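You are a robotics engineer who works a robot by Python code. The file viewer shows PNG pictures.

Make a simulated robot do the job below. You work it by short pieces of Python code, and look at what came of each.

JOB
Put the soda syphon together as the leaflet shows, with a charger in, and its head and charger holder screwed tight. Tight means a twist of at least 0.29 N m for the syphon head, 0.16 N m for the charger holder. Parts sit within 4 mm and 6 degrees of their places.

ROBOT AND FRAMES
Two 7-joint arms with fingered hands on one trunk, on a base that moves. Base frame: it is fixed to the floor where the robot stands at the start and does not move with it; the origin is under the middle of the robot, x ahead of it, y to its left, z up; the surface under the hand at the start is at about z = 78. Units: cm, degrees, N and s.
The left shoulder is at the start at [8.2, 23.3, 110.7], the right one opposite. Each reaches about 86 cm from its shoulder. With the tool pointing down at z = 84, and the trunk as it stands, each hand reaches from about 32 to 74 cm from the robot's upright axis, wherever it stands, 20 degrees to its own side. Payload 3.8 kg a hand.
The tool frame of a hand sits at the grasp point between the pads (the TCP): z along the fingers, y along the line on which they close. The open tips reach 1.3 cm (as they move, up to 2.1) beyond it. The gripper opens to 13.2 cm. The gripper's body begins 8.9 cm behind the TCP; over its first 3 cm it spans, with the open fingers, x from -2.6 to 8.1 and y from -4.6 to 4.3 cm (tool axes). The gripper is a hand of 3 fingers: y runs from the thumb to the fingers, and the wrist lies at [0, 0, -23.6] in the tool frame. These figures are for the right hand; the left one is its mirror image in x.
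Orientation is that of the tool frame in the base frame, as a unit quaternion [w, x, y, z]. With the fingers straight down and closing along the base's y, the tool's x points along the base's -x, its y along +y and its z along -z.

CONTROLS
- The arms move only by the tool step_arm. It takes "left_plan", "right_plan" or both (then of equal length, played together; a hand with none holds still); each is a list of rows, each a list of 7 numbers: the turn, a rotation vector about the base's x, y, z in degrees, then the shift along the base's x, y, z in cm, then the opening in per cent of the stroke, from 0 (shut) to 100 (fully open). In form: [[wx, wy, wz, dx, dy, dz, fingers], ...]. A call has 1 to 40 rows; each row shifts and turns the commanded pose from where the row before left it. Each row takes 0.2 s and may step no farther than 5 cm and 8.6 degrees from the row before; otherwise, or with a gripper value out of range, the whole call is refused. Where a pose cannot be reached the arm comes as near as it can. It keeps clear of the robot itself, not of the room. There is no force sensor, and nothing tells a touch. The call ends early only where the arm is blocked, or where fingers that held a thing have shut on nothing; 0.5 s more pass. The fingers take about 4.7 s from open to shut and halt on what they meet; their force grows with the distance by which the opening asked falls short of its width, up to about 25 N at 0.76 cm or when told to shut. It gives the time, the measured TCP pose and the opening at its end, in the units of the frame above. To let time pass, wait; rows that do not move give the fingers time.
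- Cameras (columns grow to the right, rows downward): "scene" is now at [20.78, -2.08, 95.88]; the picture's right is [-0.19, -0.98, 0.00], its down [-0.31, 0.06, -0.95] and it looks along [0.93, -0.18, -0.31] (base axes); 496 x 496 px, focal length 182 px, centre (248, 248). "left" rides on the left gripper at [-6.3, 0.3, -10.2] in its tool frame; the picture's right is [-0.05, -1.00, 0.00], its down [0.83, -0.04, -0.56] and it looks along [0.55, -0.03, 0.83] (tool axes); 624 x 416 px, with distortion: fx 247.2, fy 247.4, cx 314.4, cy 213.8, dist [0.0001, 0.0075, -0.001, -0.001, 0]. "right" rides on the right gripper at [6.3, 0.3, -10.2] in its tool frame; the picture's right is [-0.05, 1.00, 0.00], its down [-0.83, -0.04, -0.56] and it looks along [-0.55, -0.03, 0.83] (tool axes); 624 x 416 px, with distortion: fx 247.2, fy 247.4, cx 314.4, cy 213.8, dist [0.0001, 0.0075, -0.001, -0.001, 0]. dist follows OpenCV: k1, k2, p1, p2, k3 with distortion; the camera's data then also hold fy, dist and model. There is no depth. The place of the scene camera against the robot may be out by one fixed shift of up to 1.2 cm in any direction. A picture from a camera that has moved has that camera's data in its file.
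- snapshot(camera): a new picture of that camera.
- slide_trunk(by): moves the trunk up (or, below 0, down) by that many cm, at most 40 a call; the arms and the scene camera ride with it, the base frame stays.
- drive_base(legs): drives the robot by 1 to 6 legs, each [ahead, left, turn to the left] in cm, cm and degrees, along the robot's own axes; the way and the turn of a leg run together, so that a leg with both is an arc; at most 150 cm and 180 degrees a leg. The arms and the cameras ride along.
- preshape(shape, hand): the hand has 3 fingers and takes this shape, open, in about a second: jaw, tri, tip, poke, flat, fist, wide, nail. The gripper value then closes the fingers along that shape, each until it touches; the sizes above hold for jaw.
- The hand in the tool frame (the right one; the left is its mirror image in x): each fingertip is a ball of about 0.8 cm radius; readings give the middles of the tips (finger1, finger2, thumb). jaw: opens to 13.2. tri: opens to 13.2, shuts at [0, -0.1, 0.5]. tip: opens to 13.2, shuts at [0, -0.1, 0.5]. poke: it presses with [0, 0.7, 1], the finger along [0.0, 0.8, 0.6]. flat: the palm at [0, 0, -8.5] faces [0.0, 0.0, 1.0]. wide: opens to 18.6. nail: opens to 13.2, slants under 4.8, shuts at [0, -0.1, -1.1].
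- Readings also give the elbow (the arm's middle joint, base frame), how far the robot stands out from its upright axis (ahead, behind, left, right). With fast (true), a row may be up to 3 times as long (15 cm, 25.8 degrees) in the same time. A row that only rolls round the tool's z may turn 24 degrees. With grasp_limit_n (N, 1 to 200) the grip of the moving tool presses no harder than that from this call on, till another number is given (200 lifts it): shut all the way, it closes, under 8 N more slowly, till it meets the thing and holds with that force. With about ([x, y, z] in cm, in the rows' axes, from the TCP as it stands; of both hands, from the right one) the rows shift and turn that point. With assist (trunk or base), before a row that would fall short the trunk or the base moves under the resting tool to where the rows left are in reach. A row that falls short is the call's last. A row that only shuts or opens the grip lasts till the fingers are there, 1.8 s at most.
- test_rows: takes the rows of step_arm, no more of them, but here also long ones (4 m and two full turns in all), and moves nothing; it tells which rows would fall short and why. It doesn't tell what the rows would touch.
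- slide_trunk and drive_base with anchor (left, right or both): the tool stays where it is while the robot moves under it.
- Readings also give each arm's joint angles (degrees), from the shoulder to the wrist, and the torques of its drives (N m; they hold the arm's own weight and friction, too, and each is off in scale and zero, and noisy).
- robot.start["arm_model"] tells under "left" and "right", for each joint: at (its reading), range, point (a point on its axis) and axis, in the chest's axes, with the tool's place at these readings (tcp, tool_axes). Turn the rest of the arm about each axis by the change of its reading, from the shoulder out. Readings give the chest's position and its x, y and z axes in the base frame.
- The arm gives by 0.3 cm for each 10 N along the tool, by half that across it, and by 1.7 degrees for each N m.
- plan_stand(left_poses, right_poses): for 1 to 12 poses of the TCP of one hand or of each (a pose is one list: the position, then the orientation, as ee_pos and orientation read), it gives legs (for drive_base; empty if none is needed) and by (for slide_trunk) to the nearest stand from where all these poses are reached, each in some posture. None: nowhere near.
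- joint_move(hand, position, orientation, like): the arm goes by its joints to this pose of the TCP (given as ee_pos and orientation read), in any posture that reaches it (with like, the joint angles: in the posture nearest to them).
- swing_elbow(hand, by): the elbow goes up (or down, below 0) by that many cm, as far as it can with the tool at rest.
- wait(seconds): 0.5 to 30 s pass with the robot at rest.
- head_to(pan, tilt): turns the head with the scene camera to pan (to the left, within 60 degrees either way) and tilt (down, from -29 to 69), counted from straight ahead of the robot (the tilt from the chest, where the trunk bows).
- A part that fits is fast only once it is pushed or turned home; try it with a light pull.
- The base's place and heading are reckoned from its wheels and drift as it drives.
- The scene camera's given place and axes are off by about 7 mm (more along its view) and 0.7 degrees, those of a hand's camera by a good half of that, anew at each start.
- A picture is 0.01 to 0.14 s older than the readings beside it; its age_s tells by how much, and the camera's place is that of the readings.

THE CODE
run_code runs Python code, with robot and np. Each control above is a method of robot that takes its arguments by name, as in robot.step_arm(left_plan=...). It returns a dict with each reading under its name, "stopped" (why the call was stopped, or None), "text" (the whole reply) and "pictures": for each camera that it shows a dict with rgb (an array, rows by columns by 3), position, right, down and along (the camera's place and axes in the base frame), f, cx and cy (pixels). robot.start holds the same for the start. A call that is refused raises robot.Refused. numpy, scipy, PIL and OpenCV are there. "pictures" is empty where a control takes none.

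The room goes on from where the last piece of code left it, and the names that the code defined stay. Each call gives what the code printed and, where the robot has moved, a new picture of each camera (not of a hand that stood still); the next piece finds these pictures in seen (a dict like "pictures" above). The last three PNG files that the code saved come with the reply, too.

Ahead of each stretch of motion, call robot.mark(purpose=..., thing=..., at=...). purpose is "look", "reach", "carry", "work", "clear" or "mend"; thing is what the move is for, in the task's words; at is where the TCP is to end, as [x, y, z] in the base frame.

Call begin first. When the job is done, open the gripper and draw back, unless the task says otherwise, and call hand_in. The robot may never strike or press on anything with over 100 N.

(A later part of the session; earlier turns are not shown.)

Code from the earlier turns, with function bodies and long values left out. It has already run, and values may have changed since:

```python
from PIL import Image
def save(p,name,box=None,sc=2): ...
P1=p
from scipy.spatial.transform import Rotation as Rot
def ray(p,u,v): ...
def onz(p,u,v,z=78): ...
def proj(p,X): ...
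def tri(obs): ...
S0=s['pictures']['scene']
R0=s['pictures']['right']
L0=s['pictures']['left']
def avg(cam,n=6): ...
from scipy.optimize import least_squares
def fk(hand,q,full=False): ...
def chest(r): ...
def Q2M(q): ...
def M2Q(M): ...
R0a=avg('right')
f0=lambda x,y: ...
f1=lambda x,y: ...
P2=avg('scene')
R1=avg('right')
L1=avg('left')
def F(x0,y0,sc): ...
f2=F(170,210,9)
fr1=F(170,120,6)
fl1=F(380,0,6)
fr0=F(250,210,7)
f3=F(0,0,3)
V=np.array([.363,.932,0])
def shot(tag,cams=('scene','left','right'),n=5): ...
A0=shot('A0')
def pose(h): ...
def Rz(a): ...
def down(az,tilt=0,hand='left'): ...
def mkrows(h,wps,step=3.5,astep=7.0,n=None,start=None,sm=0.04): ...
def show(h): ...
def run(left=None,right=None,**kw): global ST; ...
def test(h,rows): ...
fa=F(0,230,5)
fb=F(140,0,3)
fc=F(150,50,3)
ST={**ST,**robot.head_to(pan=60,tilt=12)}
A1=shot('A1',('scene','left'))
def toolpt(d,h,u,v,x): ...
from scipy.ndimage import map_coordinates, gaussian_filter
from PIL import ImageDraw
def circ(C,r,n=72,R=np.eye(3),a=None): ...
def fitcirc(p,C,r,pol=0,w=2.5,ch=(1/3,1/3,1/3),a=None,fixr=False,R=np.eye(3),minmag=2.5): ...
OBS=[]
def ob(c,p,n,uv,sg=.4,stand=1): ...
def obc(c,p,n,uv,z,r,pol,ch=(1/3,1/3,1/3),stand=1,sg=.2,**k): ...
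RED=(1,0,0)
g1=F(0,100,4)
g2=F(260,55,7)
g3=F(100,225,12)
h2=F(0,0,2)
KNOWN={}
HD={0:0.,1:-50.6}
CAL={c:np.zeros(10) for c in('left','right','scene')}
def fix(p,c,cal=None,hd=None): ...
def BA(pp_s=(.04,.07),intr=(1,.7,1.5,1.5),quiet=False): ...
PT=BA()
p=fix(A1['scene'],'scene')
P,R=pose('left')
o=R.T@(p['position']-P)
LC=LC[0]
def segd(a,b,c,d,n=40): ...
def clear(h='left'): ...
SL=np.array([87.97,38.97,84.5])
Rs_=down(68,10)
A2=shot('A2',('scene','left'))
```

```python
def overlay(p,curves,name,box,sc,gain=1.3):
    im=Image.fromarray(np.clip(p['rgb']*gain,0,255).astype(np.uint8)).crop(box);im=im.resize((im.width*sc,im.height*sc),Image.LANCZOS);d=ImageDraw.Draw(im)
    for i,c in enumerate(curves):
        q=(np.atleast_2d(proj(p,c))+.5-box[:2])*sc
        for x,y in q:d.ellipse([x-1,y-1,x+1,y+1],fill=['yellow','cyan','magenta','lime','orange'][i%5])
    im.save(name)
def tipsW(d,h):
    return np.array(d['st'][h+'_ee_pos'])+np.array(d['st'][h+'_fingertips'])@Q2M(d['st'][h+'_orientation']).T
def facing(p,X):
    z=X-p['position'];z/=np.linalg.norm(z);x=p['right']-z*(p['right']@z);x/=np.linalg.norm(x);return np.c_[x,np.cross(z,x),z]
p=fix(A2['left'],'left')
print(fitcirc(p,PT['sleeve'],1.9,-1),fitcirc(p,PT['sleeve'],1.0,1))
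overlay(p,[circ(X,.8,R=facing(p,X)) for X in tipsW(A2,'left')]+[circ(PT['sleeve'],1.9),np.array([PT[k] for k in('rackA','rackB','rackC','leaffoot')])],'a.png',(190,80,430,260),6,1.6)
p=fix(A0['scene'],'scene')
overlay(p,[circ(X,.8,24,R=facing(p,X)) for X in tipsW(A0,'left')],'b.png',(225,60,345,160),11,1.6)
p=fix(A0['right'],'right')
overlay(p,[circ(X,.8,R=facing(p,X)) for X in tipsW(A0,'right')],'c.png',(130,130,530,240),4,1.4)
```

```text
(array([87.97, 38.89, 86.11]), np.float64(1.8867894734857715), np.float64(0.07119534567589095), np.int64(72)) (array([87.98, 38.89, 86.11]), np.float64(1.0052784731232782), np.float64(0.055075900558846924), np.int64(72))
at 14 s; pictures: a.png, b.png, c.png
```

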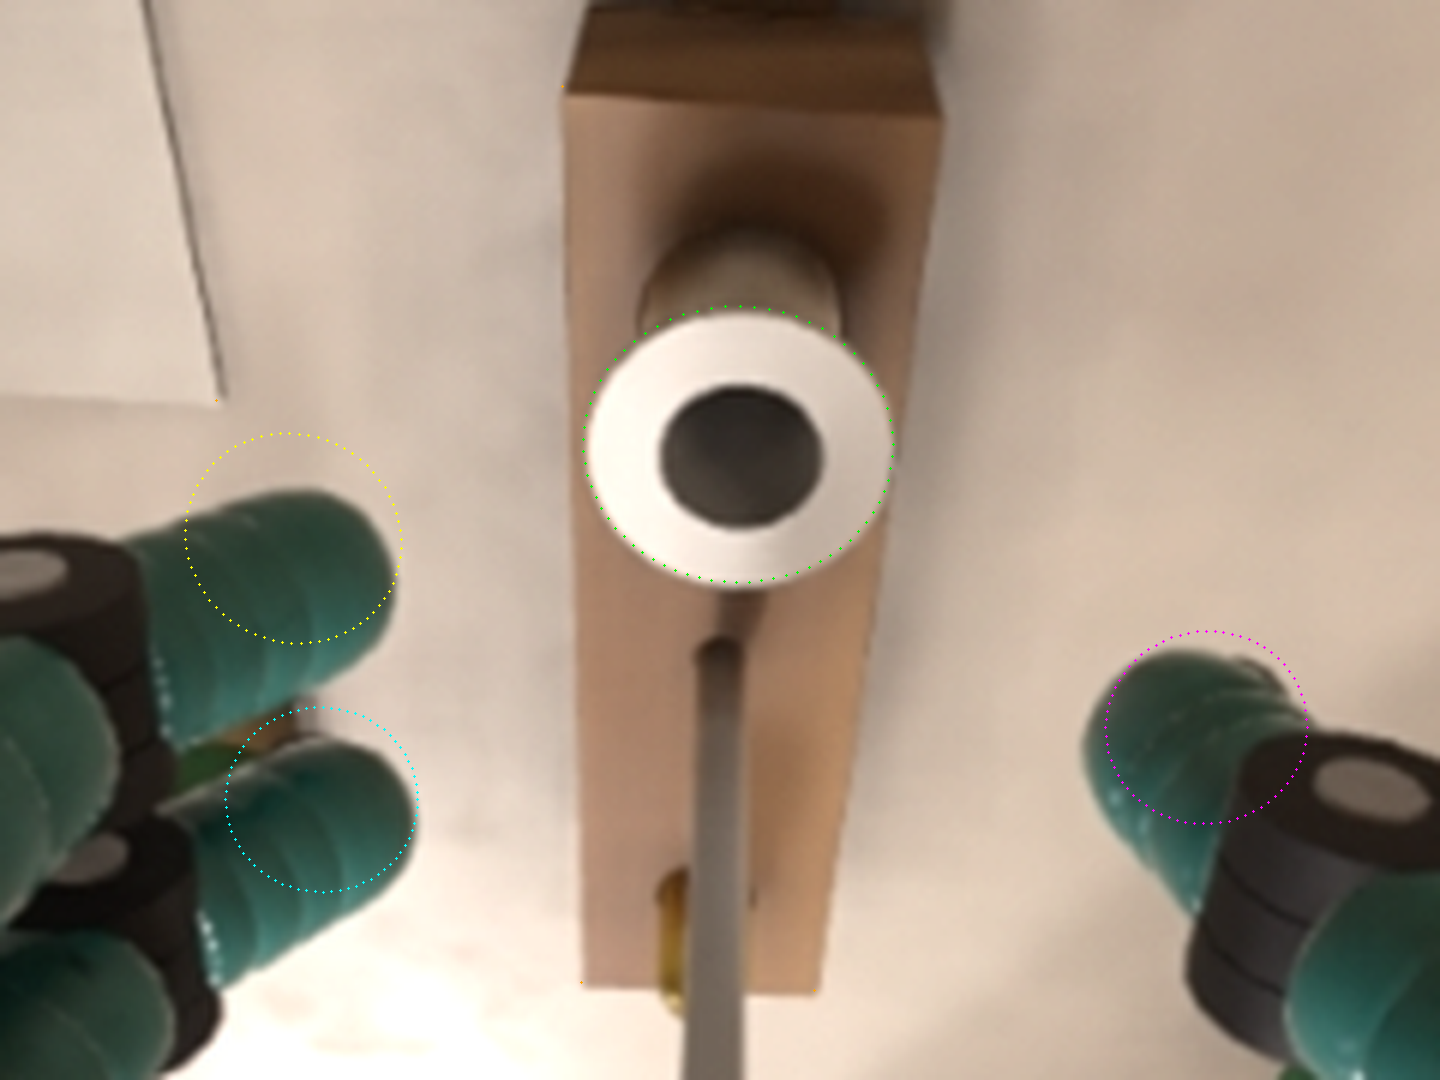

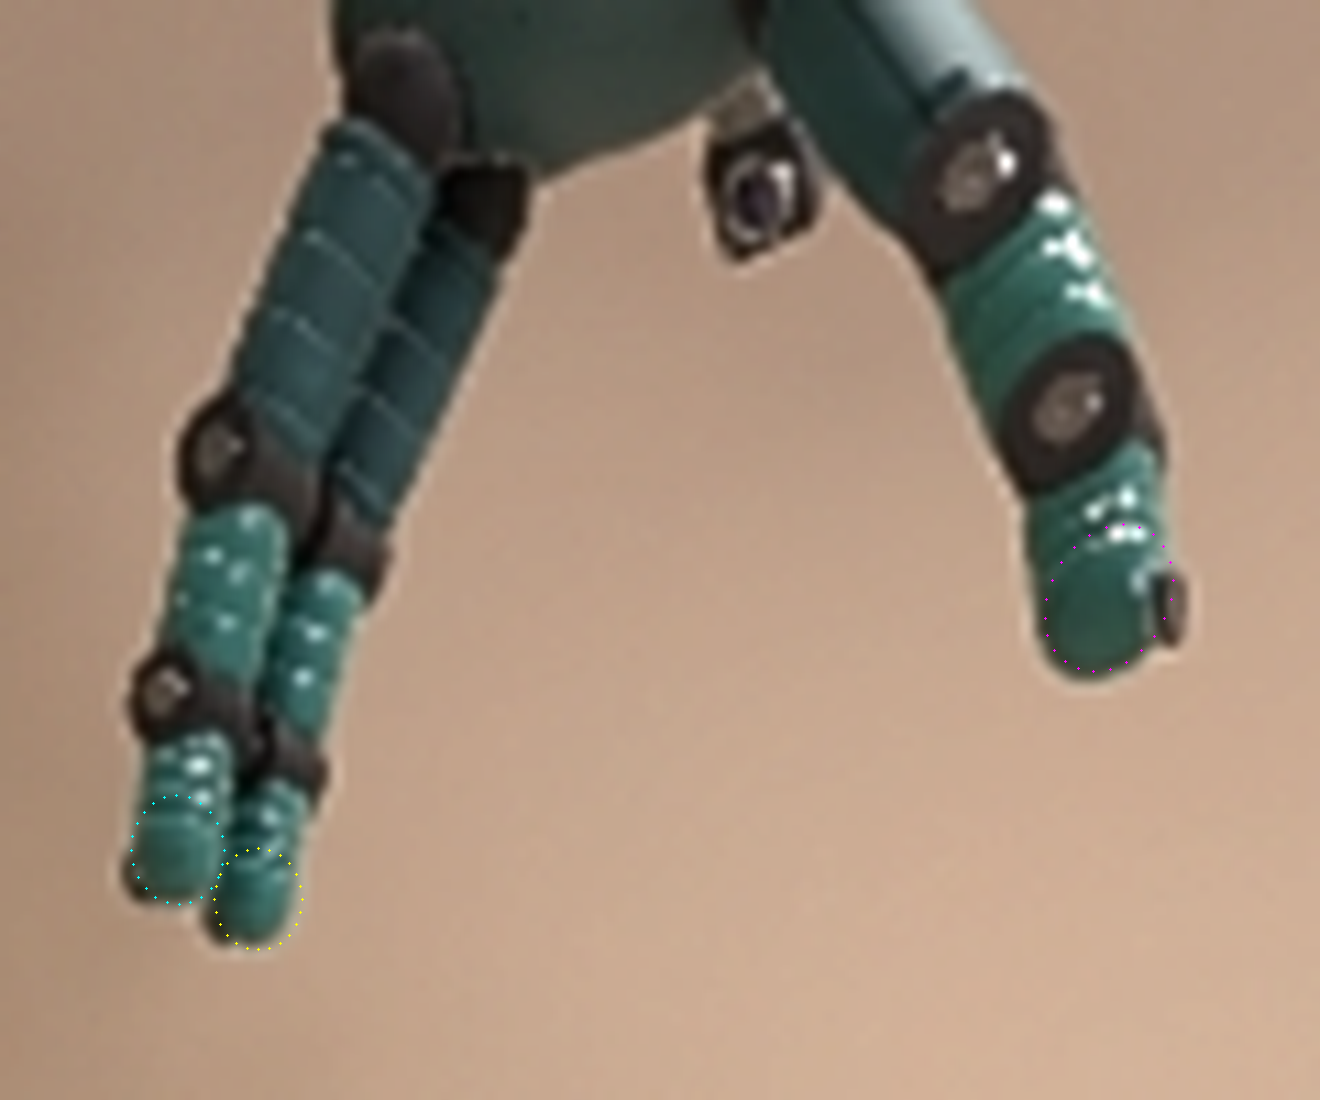

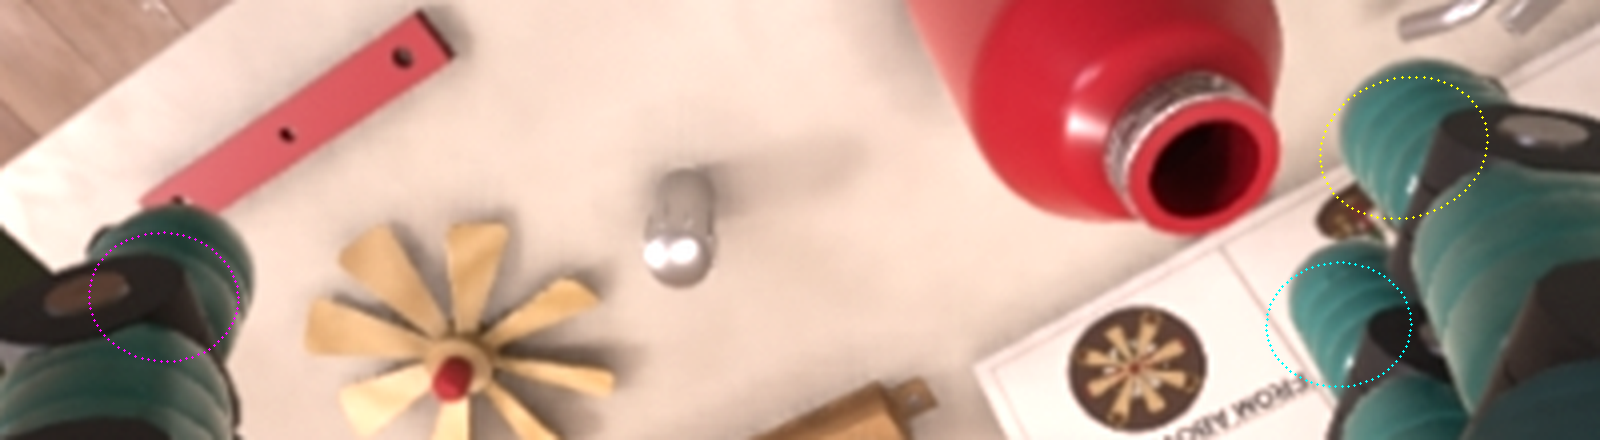

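```python
k1=F(190,80,6);k2=F(225,60,11);k3=F(130,130,4)
NOM=np.array([[1.2,7.4,.5],[-1.2,7.4,.5],[0,-7.5,.4]])
def addtips(d,h,c,uvs,sg):
    for i,(X,uv) in enumerate(zip(tipsW(d,h),uvs)):
        n='tip%s%s%d'%(d['tag'],h,i);KNOWN[n]=X;ob(c,d[c],n,uv,sg)
addtips(A2,'left','left',[k1(300,585),k1(328,825),k1(1183,748)],1.3)
addtips(A0,'right','right',[k3(1422,127),k3(1358,300),k3(175,272)],1.3)
addtips(A0,'left','scene',[k2(253,897),k2(172,850),k2(1103,605)],.6)
obc('left',A2['left'],'sleeve',k1(741,453),86,1.9,-1)
ob('left',A2['left'],'rackA',k1(583,986));ob('left',A2['left'],'rackB',k1(820,995));ob('left',A2['left'],'rackC',k1(564,93));ob('left',A2['left'],'leaffoot',k1(226,404))
PT=BA(intr=(.2,.1,.5,.5))
for d in(A1,A2):print(fitcirc(fix(d['left'],'left'),PT['sleeve'],1.9,-1))
p=fix(A2['left'],'left');print('body',fitcirc(p,[*PT['sleeve'][:2],PT['rackA'][2]],1.35,0,a=np.arange(0,140,4),minmag=1.))
```

```text
sleeve left [87.99 38.94 86.  ] r 1.900 e 0.10 n 72 [-0.06  1.13]
left [-0.07 -0.1  -0.19  0.09  0.26  0.22  0.04 -0.01 -0.37 -0.08] +- [0.05 0.05 0.08 0.13 0.11 0.12 0.18 0.1  0.48 0.44]
right [-0.6   0.4   0.19  0.23  0.23 -0.12  0.1  -0.01  0.34  0.04] +- [0.05 0.05 0.06 0.12 0.13 0.1  0.19 0.09 0.46 0.45]
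scene [-0.04  0.12 -0.64  0.05 -0.3  -0.16  0.   -0.03  0.19  0.13] +- [0.25 0.33 0.2  0.15 0.14 0.09 0.18 0.1  0.4  0.43]
shift [-0.26 -0.01 -0.24] +- [0.24 0.19 0.35]
base [ 0.36 -0.61  1.11 -0.    0.   -0.  ] cost 24.531502778215298 71 20
candleBL [75.62 10.06 78.29] [0.14 0.09 0.15]
candleBR [ 63.02 -30.2   78.39] [0.14 0.16 0.22]
candleTL [ 89.9    5.54 104.56] [0.09 0.11 0.09]
hole [ 28.79 -33.05  79.02] [0.12 0.16 0.25]
leaffoot [78.19 38.86 78.19] [0.07 0.07 0.11]
mouth [ 49.05 -13.13 100.45] [0.06 0.05 0.07]
rackA [80.   26.12 82.1 ] [0.07 0.08 0.1 ]
rackB [84.67 24.32 82.15] [0.07 0.09 0.1 ]
rackC [86.94 42.75 82.09] [0.06 0.07 0.12]
risertop [ 85.77  33.48 100.67] [0.08 0.09 0.08]
rod [ 56.85  18.73 104.  ] [0.11 0.09 0.07]
sleeve [88.1  39.11 85.96] [0.06 0.08 0.13]
socket [63.94  6.44 84.87] [0.07 0.07 0.09]
(array([88.09, 39.17, 85.96]), np.float64(1.9098666407308011), np.float64(0.05596713688086116), np.int64(72))
(array([88.1 , 39.08, 85.96]), np.float64(1.9101721479304423), np.float64(0.0741575121175369), np.int64(72))
body (array([88.03, 39.03, 82.1 ]), np.float64(1.45823609877648), np.float64(0.2800679658581999), np.int64(25))
at 14 s; pictures: none, as the robot has not moved
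```

```python
G=np.array([88.1,39.08,83.95])-Rs_@[0,.11,.45]
robot.mark(purpose="reach",thing="sleeve (measuring tube)",at=list(G))
rows=mkrows('left',[(G,Rs_,40)],step=1.6)
r=run(left=rows);clear()
A3=shot('A3',('scene','left'))
p=fix(A3['left'],'left');c=fitcirc(p,PT['sleeve'],1.0,1,w=4);print(c);P,R=pose('left');print(G,R.T@(c[0]-[0,0,2]-P))
save(A3['scene'],'a.png',(30,180,200,350),7)
```

```text
left [88.19 39.02 84.46] camaz 68.4 z [-0.065, -0.162, -0.985] gap 5.35 
  q [88.0, 110.8, -127.4, 81.3, -43.8, 49.4, -9.8] elbow [66.88, 49.0, 126.42] 
  tq [2.94, 5.89, 3.45, -1.91, 0.04, 0.12, -0.11] tips [[-1.18, 3.49, 0.52], [1.3, 3.49, 0.42], [0.0, -3.61, 0.52]]
stopped: None ['time_s: 15.8', "left joints allow a turn about the tool's z of: [160.0, -180.0]", 'robot x, y, heading: [20.83, 17.67, -50.6]', 'chest position: [20.64, 18.34, 117.49]']
{'leaflet': (np.float64(23.9), np.float64(11.0)), 'rod': (np.float64(23.8), np.float64(36.8)), 'candleleaf': (np.float64(52.1), np.float64(37.5)), 'bottle': (np.float64(46.4), np.float64(67.2))}
(array([88.15, 39.09, 85.96]), np.float64(1.0261532074370057), np.float64(0.04349469073669385), np.int64(72))
[88.23 39.11 84.39] [-0.13  0.06  0.48]
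at 16 s; pictures: scene, left, a.png
```

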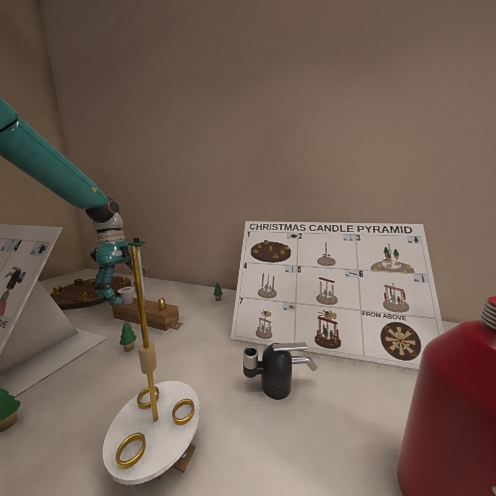

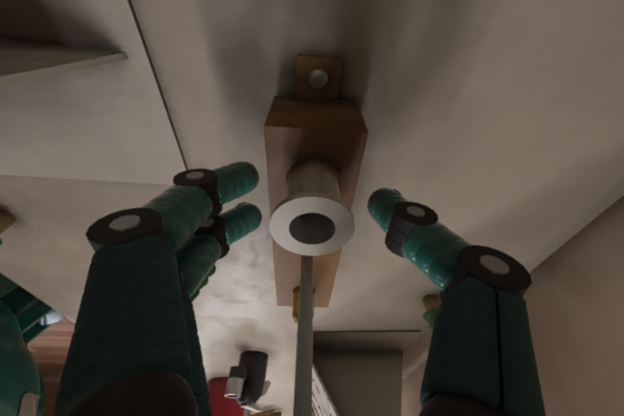

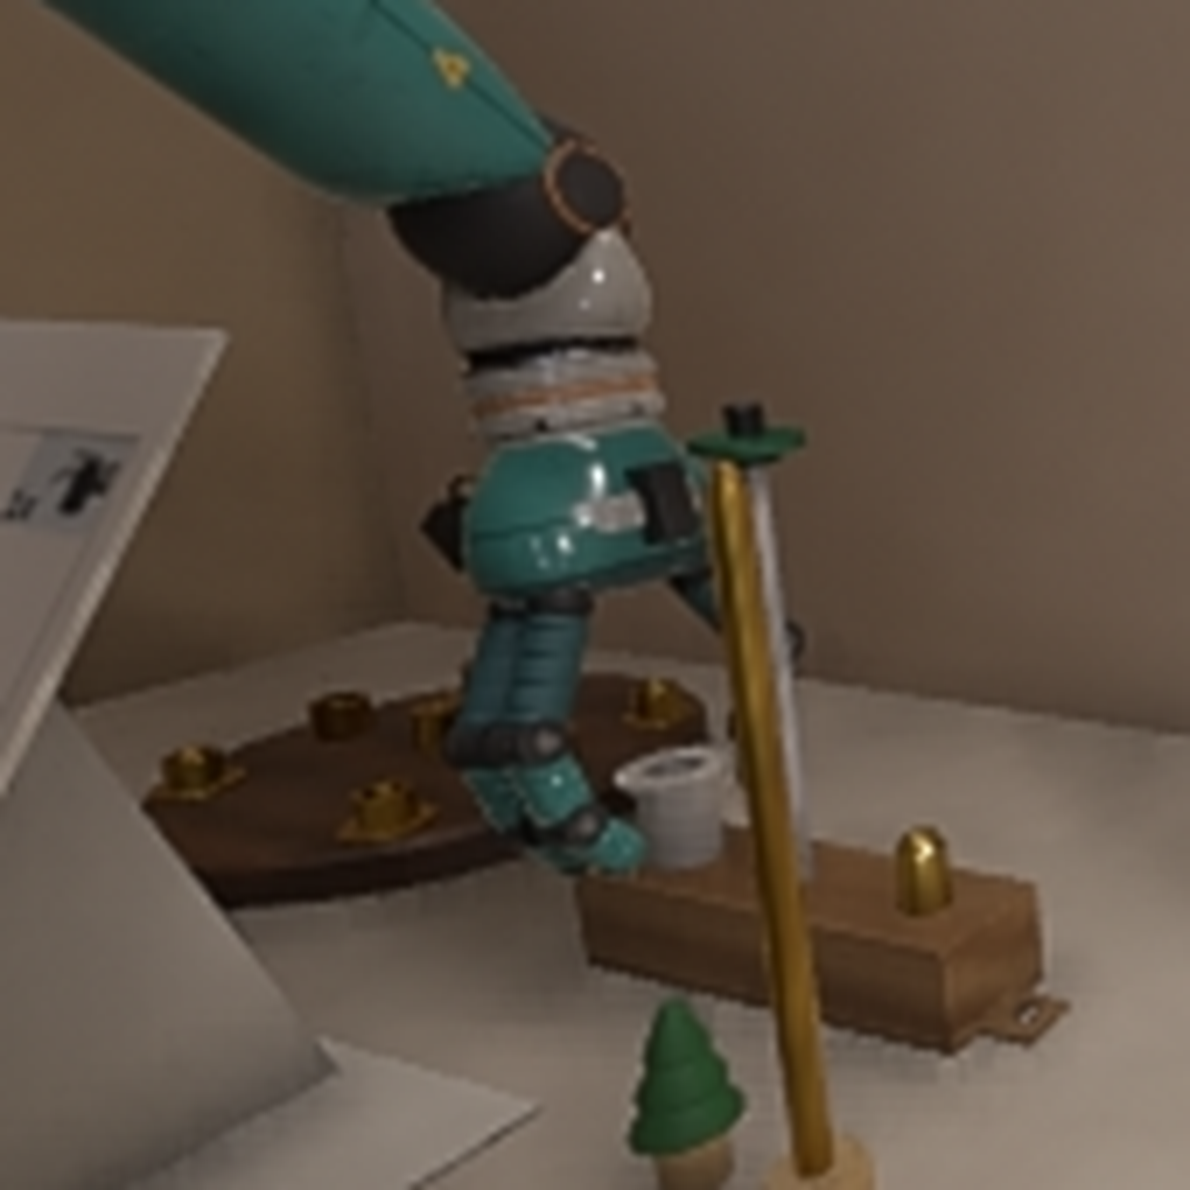

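```python
r=run(left=[[0,0,0,0,0,0,0]],grasp_limit_n=8)
A4=shot('A4',('scene','left'))
p=fix(A4['left'],'left');c=fitcirc(p,PT['sleeve'],1.0,1,w=5);print(c)
save(A4['left'],'a.png',(200,110,440,310),5)
```

```text
left [88.23 39.01 84.5 ] camaz 68.4 z [-0.061, -0.162, -0.985] gap 1.85 
  q [88.1, 110.8, -127.3, 81.3, -43.9, 49.4, -9.7] elbow [66.71, 48.76, 126.31] 
  tq [2.47, 5.2, 3.43, -1.9, 0.11, 0.49, -0.12] tips [[-1.23, 1.81, 0.52], [1.23, 1.92, 0.45], [-0.01, -1.68, 0.37]]
stopped: None ['time_s: 17.8', "left joints allow a turn about the tool's z of: [160.0, -180.0]", 'robot x, y, heading: [20.83, 17.67, -50.6]', 'chest position: [20.64, 18.34, 117.49]']
(array([87.91, 39.14, 85.96]), np.float64(1.0373461194348863), np.float64(0.291707935738846), np.int64(72))
at 18 s; pictures: scene, left, a.png
```

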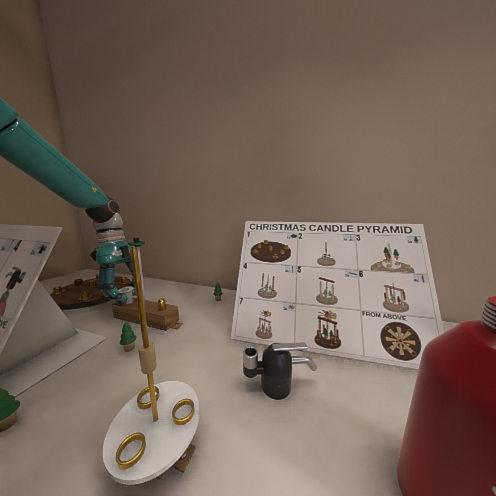

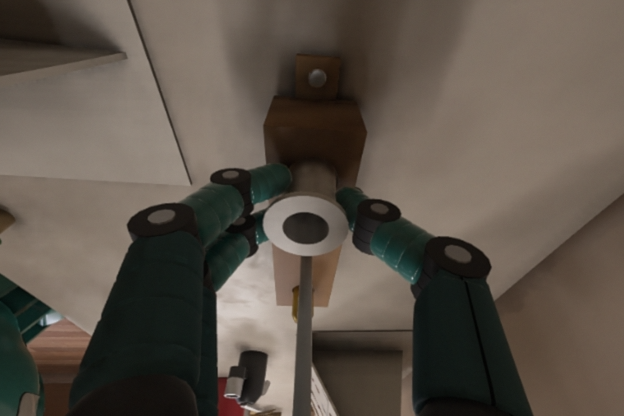

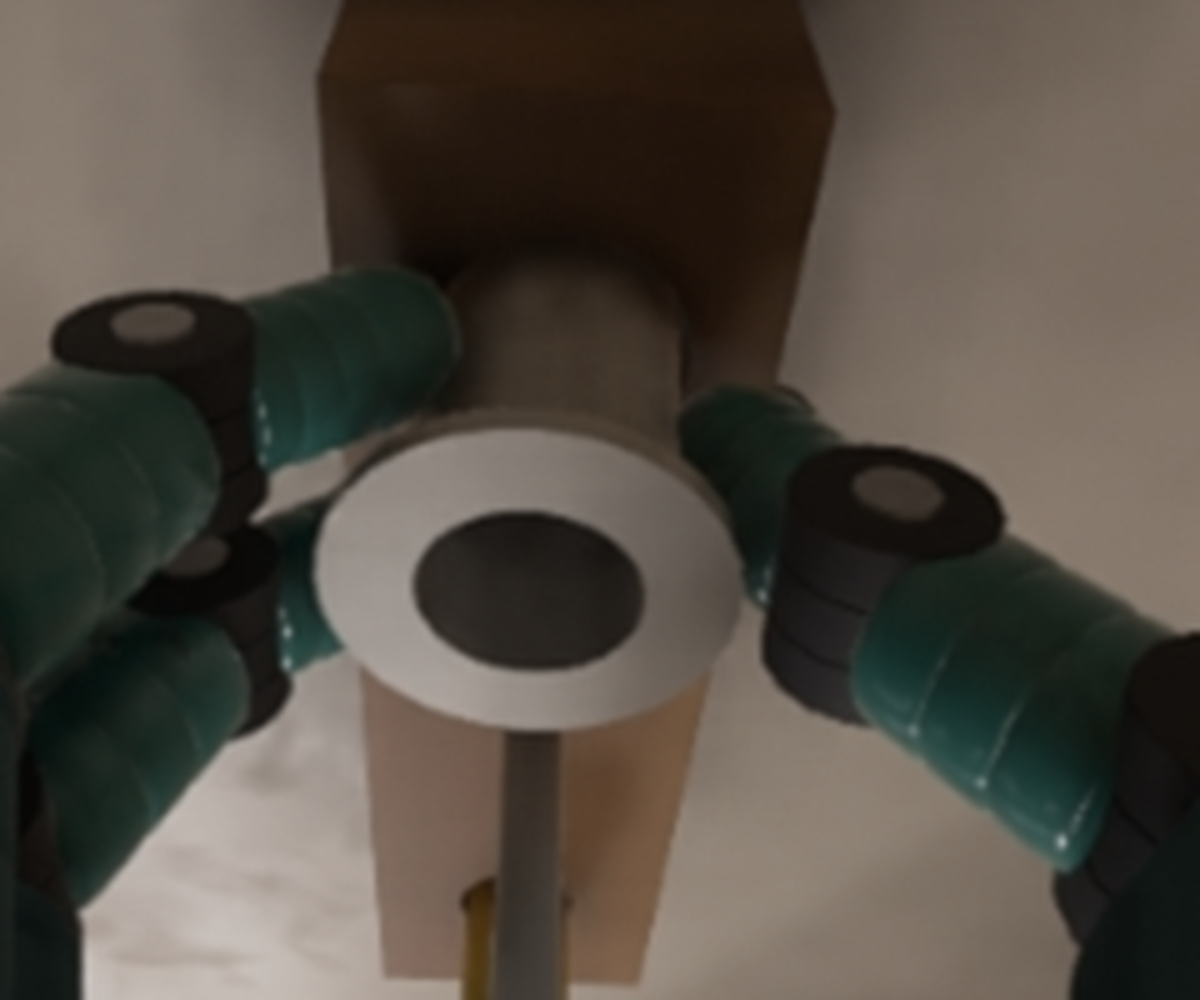

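```python
M=PT['mouth'].copy()
robot.mark(purpose="carry",thing="sleeve (measuring tube)",at=list(M+[0,0,1.7]))
P,R=pose('left')
rows=[[0,0,0,-.02,.01,dz,0] for dz in(.3,.6,.8,.8,.8,.9,1.)]+[[0,0,0,*(-R[:,2]*d),0] for d in(1.4,1.8,2,2,1.5,.8)]
r=run(left=rows)
A5=shot('A5',('scene','left'))
save(A5['scene'],'a.png',(30,180,200,350),7)
```

```text
left [88.67 40.67 99.19] camaz 68.4 z [-0.061, -0.162, -0.985] gap 1.86 
  q [91.8, 124.0, -103.8, 81.9, -58.2, 76.5, -1.3] elbow [62.23, 53.33, 128.12] 
  tq [1.01, 3.04, 5.01, -1.98, 0.29, 0.22, -0.07] tips [[-1.23, 1.81, 0.52], [1.23, 1.92, 0.45], [-0.01, -1.68, 0.37]]
stopped: None ['time_s: 20.9', "left joints allow a turn about the tool's z of: [170.0, -170.0]", 'robot x, y, heading: [20.83, 17.67, -50.6]', 'chest position: [20.63, 18.34, 117.49]']
at 21 s; pictures: scene, left, a.png
```

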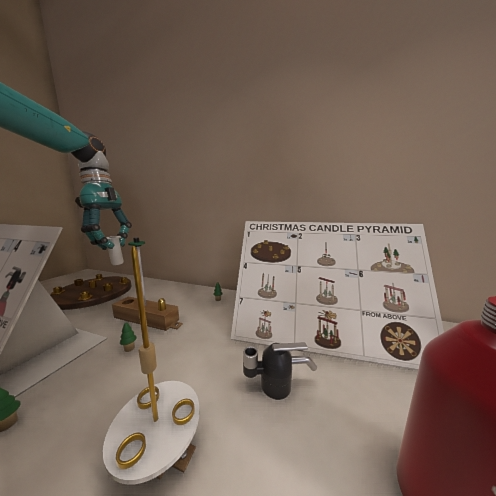

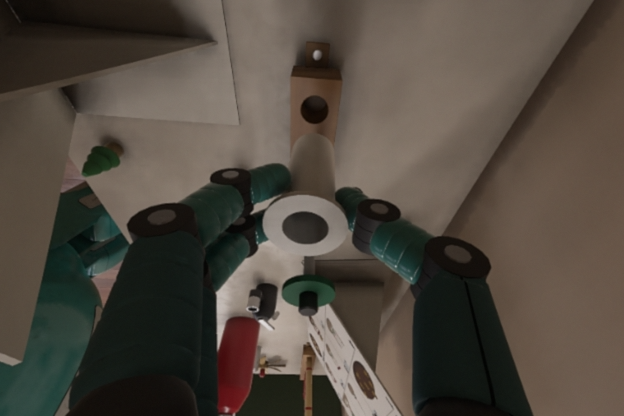

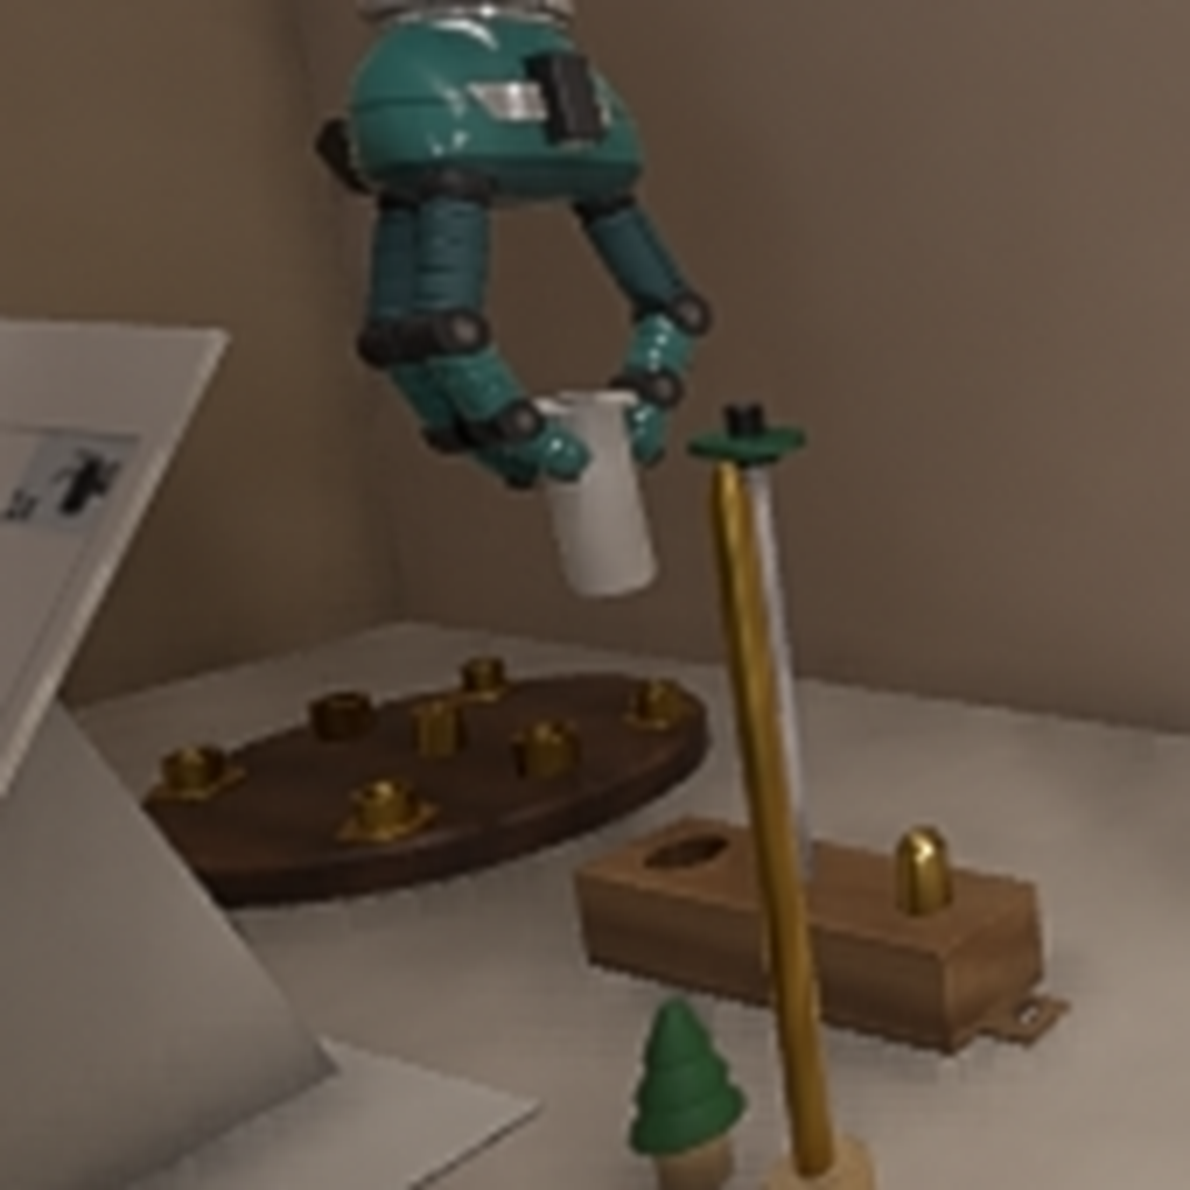

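```python
def revolve(C,prof,R=np.eye(3),n=60): return np.vstack([circ(np.array(C)+R[:,2]*z,r,n,R) for r,z in prof])
p=fix(A0['right'],'right');print(fitcirc(p,[M[0],M[1],79],4.85,-1,w=4,ch=(1,-1,0),a=np.arange(130,260,3)))
for c,uvs in(('scene',[(346,420),(343,455)]),):
    p=fix(A0[c],c)
    for uv in uvs:
        d=ray(p,*uv);n=np.cross(d,[0,0,1]);n/=np.linalg.norm(n);print(n@(M-p['position']))
overlay(fix(A0['scene'],'scene'),[revolve([M[0],M[1],0],[(4.85,79),(4.85,86),(4.85,93.5),(1.4,100.45),(1.95,100.45),(1.95,98.3)])],'a.png',(320,270,496,496),6)
overlay(fix(A0['right'],'right'),[revolve([M[0],M[1],0],[(4.85,79),(4.85,86),(4.85,93.5),(1.4,100.45),(1.95,100.45),(1.95,98.3)])],'b.png',(340,80,470,200),8)
def side(az,pitch,hand):
    """tool z toward az, pitched down, hand camera underneath"""
    a,t=np.radians([az,pitch]);z=np.array([np.cos(a)*np.cos(t),np.sin(a)*np.cos(t),-np.sin(t)]);y=np.array([-np.sin(a),np.cos(a),0])
    if hand=='left':y=-y
    return np.c_[np.cross(y,z),y,z]
RH=side(8,15,'right');PH=np.array([M[0],M[1],88.])
rr=mkrows('right',[(PH-RH[:,2]*12+[0,0,2],RH,100),(PH-RH[:,2]*7,RH,100),(PH,RH,100)],step=2.2,n=30)
test('right',rr)
HP=np.array([[x,y,z] for x,y,z in[(1.2,7.4,.5),(-1.2,7.4,.5),(0,-7.5,.4),(1.2,5.6,-5),(-1.2,5.6,-5),(0,-5.6,-5),(7,0,-10),(0,0,-8.5)]])
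def trace(h,rows):
    P,R=pose(h);o=[]
    for w in rows:R=Rot.from_rotvec(np.radians(w[:3])).as_matrix()@R;P=P+w[3:6];o.append((P,R))
    return o
print([round(np.linalg.norm((P+HP@R.T-M)[:,:2],axis=1).min()-4.85-.8,1) for P,R in trace('right',rr)])
P,R=pose('left');RB_=down(42,10)
ll=mkrows('left',[(P-R[:,2]*14,None,0),([80,27,115],down(62,10),0),([57,-5,114],down(46,10),0),([M[0],M[1],109.5],RB_,0)],n=30,sm=.03)
test('left',ll);print(np.array([p for p,R in trace('left',ll)]))
```

```text
(array([ 48.82, -13.17,  79.  ]), np.float64(4.817765568514542), np.float64(0.08442582049242792), np.int64(44))
4.855526129417334
4.7447092458535725
30 rows; right hand would fall short: row 10, 11, 12, 13, 14, 15, 16, 17, 18, 19, 20 (row 10: joint 4, 6 at its end (1 is at the shoulder); short by 0.5 cm and 2.0 degrees; another posture of the arm reaches the last pose; with assist the robot looks for a place from which the rows are in reach)
right fingertips at the last pose, as now bent (base frame): [[48.3, -5.8, 86.6], [48.9, -5.7, 89.0], [50.5, -20.5, 87.8]]
[np.float64(0.6), np.float64(0.6), np.float64(0.8), np.float64(1.0), np.float64(1.3), np.float64(1.6), np.float64(1.9), np.float64(2.3), np.float64(2.7), np.float64(3.1), np.float64(3.6), np.float64(4.0), np.float64(4.4), np.float64(4.9), np.float64(5.3), np.float64(5.8), np.float64(6.2), np.float64(6.6), np.float64(6.9), np.float64(7.0), np.float64(6.4), np.float64(5.5), np.float64(4.6), np.float64(3.7), np.float64(2.9), np.float64(2.3), np.float64(1.9), np.float64(1.8), np.float64(1.8), np.float64(1.5)]
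30 rows; every row is in reach
left fingertips at the last pose, as now bent (base frame): [[48.6, -11.0, 108.7], [46.8, -12.6, 109.1], [50.1, -14.5, 109.0]]
[[ 88.72  40.8  100.  ]
 [ 88.81  41.05 101.5 ]
 [ 88.95  41.41 103.69]
 [ 89.12  41.88 106.57]
 [ 89.26  42.28 109.58]
 [ 88.99  41.98 111.98]
 [ 87.93  40.26 113.16]
 [ 86.41  37.72 113.63]
 [ 84.81  35.04 113.98]
 [ 83.2   32.35 114.32]
 [ 81.58  29.67 114.64]
 [ 79.91  27.01 114.87]
 [ 78.13  24.42 114.9 ]
 [ 76.3   21.86 114.84]
 [ 74.46  19.3  114.76]
 [ 72.63  16.74 114.68]
 [ 70.79  14.18 114.6 ]
 [ 68.95  11.62 114.52]
 [ 67.11   9.06 114.44]
 [ 65.27   6.51 114.36]
 [ 63.43   3.95 114.28]
 [ 61.59   1.39 114.2 ]
 [ 59.75  -1.17 114.11]
 [ 57.89  -3.67 113.9 ]
 [ 55.94  -5.99 113.28]
 [ 53.92  -8.15 112.25]
 [ 52.02 -10.09 111.18]
 [ 50.57 -11.57 110.36]
 [ 49.58 -12.58 109.8 ]
 [ 49.05 -13.13 109.5 ]]
at 21 s; pictures: scene, a.png, b.png
```

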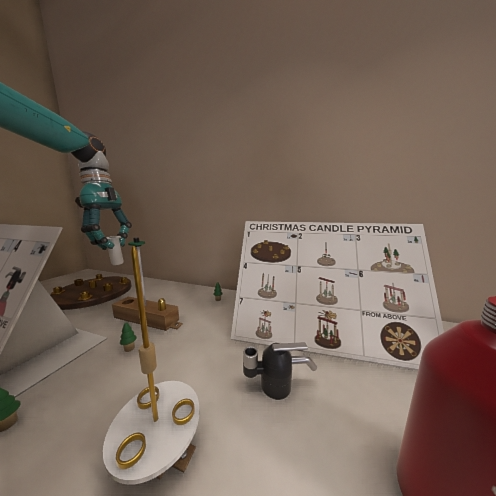

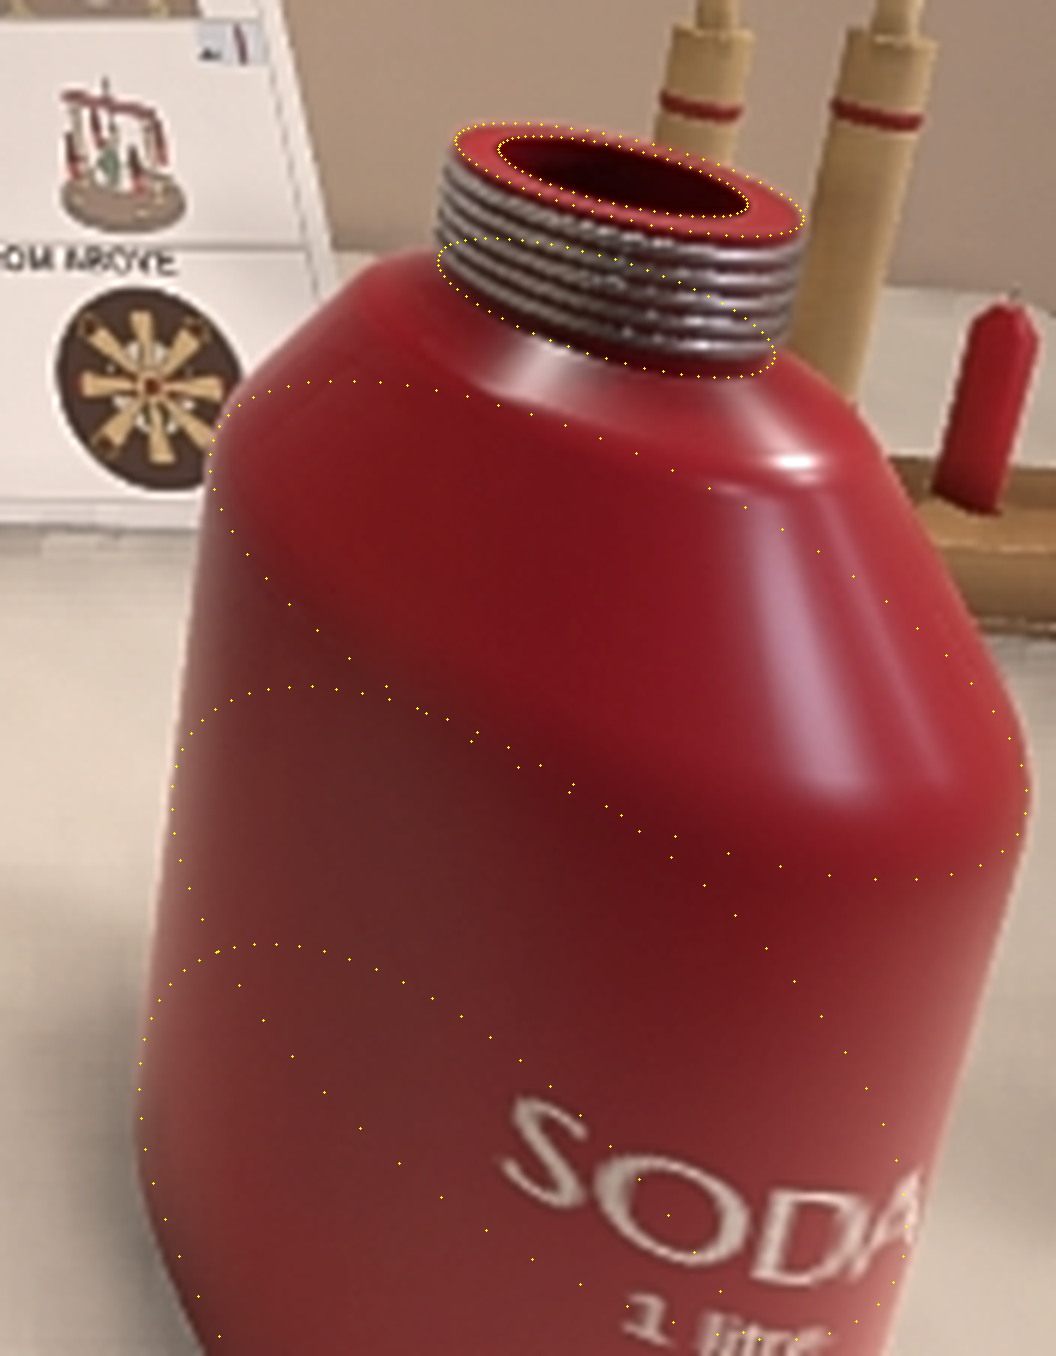

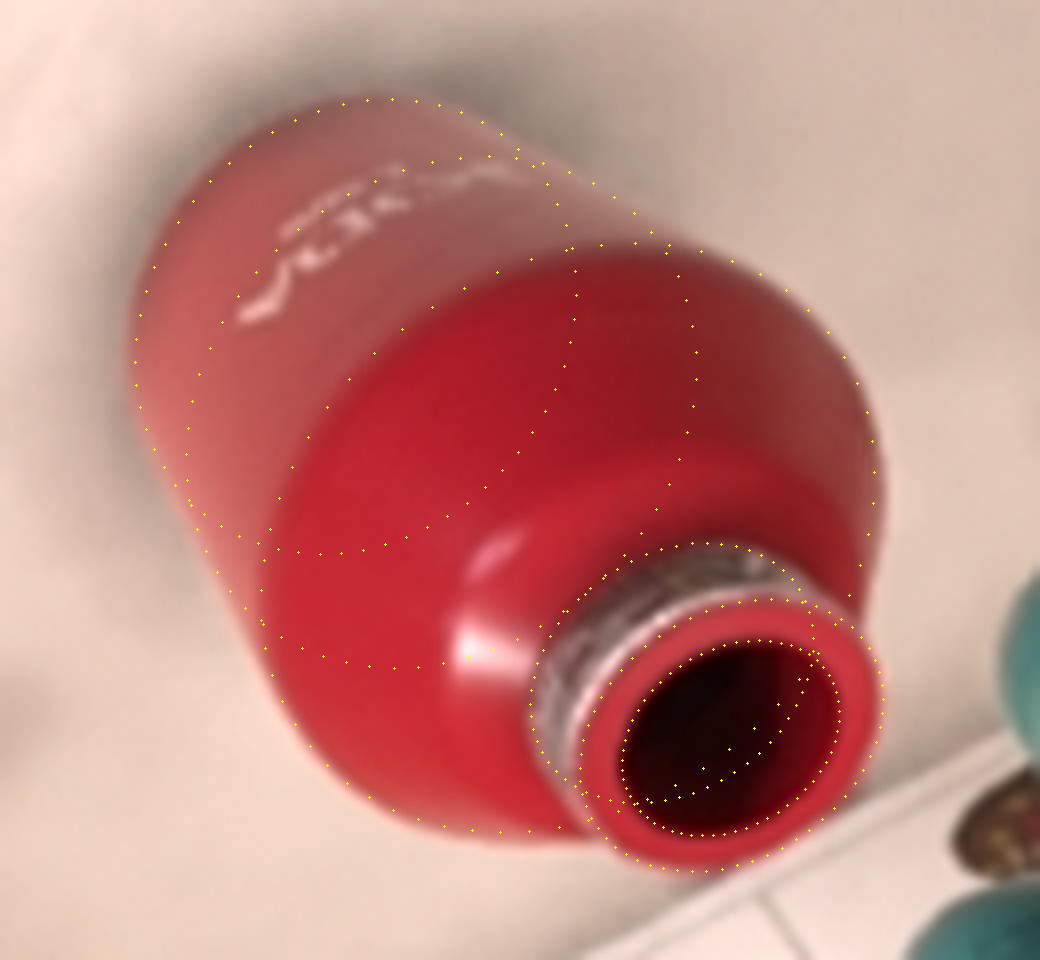

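```python
HOLD=tri([(fix(A0['right'],'right'),*fc(448,430)),(fix(A0['left'],'left'),*fb(1108,271))]);print(HOLD);HOLD=HOLD[0]
for az,pi in((20,18),(25,20)):
    RH=side(az,pi,'right');PH=np.array([M[0],M[1],87.7])
    rr=mkrows('right',[([37,-18.5,96],side(0,55,'right'),100),(PH-RH[:,2]*8+[0,0,0],side(az,pi+8,'right'),100),(PH,RH,100)],step=2.2,n=30)
    test('right',rr)
    print([float(round(np.linalg.norm((P+HP@R.T-M)[:,:2],axis=1).min()-4.85-.8,1)) for P,R in trace('right',rr)])
    print([float(round(np.linalg.norm((P+HP@R.T-HOLD),axis=1).min()-1.6-.8,1)) for P,R in trace('right',rr)])
    print([float(round((P+HP@R.T)[:,2].min(),1)) for P,R in trace('right',rr)])
```

```text
(array([ 43.61, -31.58,  84.1 ]), [array([-0.3,  0.4]), array([-0.6,  0.3])])
30 rows; every row is in reach
right fingertips at the last pose, as now bent (base frame): [[46.7, -6.1, 86.4], [47.4, -5.9, 88.7], [52.0, -20.0, 87.5]]
[0.6, 0.7, 0.9, 1.1, 1.4, 1.7, 2.1, 2.5, 2.8, 3.2, 3.6, 4.1, 4.5, 4.8, 5.1, 5.1, 5.0, 4.8, 4.7, 4.6, 4.4, 4.3, 3.9, 3.2, 2.6, 2.1, 1.8, 1.8, 1.7, 1.5]
[31.6, 30.8, 29.7, 28.2, 26.6, 25.0, 23.4, 21.9, 20.4, 18.9, 17.5, 16.0, 14.6, 13.3, 12.2, 11.1, 10.2, 9.5, 9.0, 8.6, 8.4, 8.3, 8.5, 8.9, 9.4, 9.9, 10.1, 10.3, 10.5, 10.6]
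[113.7, 113.0, 112.0, 110.6, 109.1, 107.7, 106.2, 104.8, 103.5, 102.1, 100.8, 99.5, 98.0, 96.6, 95.2, 94.3, 93.5, 92.7, 91.9, 91.1, 90.3, 89.5, 88.2, 87.4, 86.6, 85.9, 85.2, 84.7, 84.3, 84.1]
30 rows; every row is in reach
right fingertips at the last pose, as now bent (base frame): [[46.0, -6.4, 86.4], [46.8, -6.0, 88.6], [52.6, -19.8, 87.5]]
[0.6, 0.7, 0.9, 1.1, 1.4, 1.8, 2.1, 2.5, 2.9, 3.3, 3.7, 4.1, 4.5, 4.9, 5.1, 5.1, 5.0, 4.8, 4.7, 4.6, 4.5, 4.3, 3.9, 3.2, 2.6, 2.1, 1.8, 1.8, 1.6, 1.4]
[31.6, 30.8, 29.7, 28.1, 26.5, 24.9, 23.3, 21.8, 20.3, 18.8, 17.3, 15.8, 14.5, 13.1, 12.0, 10.9, 10.0, 9.3, 8.8, 8.4, 8.3, 8.3, 8.6, 9.0, 9.7, 9.8, 10.0, 10.3, 10.5, 10.7]
[113.7, 113.0, 111.9, 110.5, 109.1, 107.6, 106.1, 104.7, 103.3, 102.0, 100.6, 99.3, 97.8, 96.3, 95.1, 94.2, 93.5, 92.8, 92.1, 91.3, 90.6, 89.8, 88.9, 88.0, 87.2, 86.4, 85.7, 85.1, 84.7, 84.5]
at 21 s; pictures: scene
```

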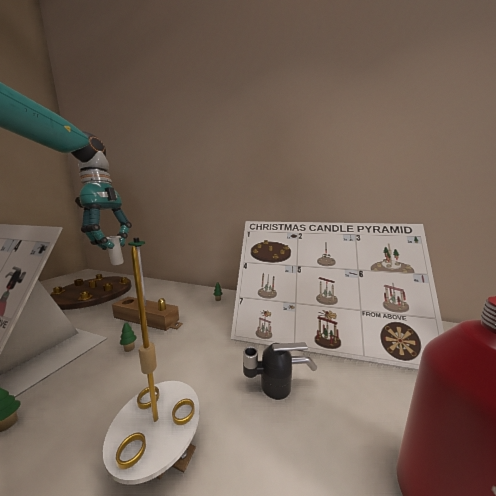

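```python
RH=side(20,18,'right');PH=np.array([M[0]-.05,M[1],87.7])
rr=mkrows('right',[([37,-18.5,96],side(0,55,'right'),100),(PH-RH[:,2]*8,side(20,26,'right'),100),(PH,RH,100)],step=2.2,n=30)
robot.mark(purpose="carry",thing="sleeve (measuring tube)",at=list(M+[0,0,1.7]))
ST={**ST,**robot.head_to(pan=10,tilt=12)}
r=run(left=ll,right=rr);clear()
B0=shot('B0')
save(B0['scene'],'a.png',(150,130,450,430),4)
```

```text
left [ 48.92 -13.25 109.39] camaz 42.2 z [-0.125, -0.112, -0.986] gap 1.86 
  q [112.2, 49.7, -74.2, 101.7, -68.5, 83.4, 79.9] elbow [67.71, 14.53, 130.35] 
  tq [12.62, 4.61, 5.45, -1.38, -0.01, -0.11, -0.14] tips [[-1.23, 1.81, 0.52], [1.23, 1.92, 0.45], [-0.01, -1.68, 0.37]]
right [ 48.96 -13.18  87.61] camaz -160.2 z [0.895, 0.322, -0.309] gap 13.18 
  q [47.7, 53.2, -66.4, 113.9, 59.9, -7.7, -95.3] elbow [-0.26, -27.94, 102.3] 
  tq [7.75, 7.04, 5.79, 1.24, 0.03, 0.85, 0.0] tips [[1.2, 7.36, 0.5], [-1.24, 7.33, 0.54], [0.05, -7.49, 0.43]]
stopped: None ['time_s: 28.7', "left joints allow a turn about the tool's z of: [250.0, -140.0]", "right joints allow a turn about the tool's z of: [320.0, -230.0]", 'robot x, y, heading: [20.83, 17.67, -50.6]', 'chest position: [20.6, 18.37, 117.53]']
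{'leaflet': (np.float64(33.1), np.float64(36.5)), 'rod': (np.float64(21.0), np.float64(28.7)), 'candleleaf': (np.float64(35.0), np.float64(35.0)), 'bottle': (np.float64(41.5), np.float64(29.6))}
at 29 s; pictures: scene, right, left, a.png
```

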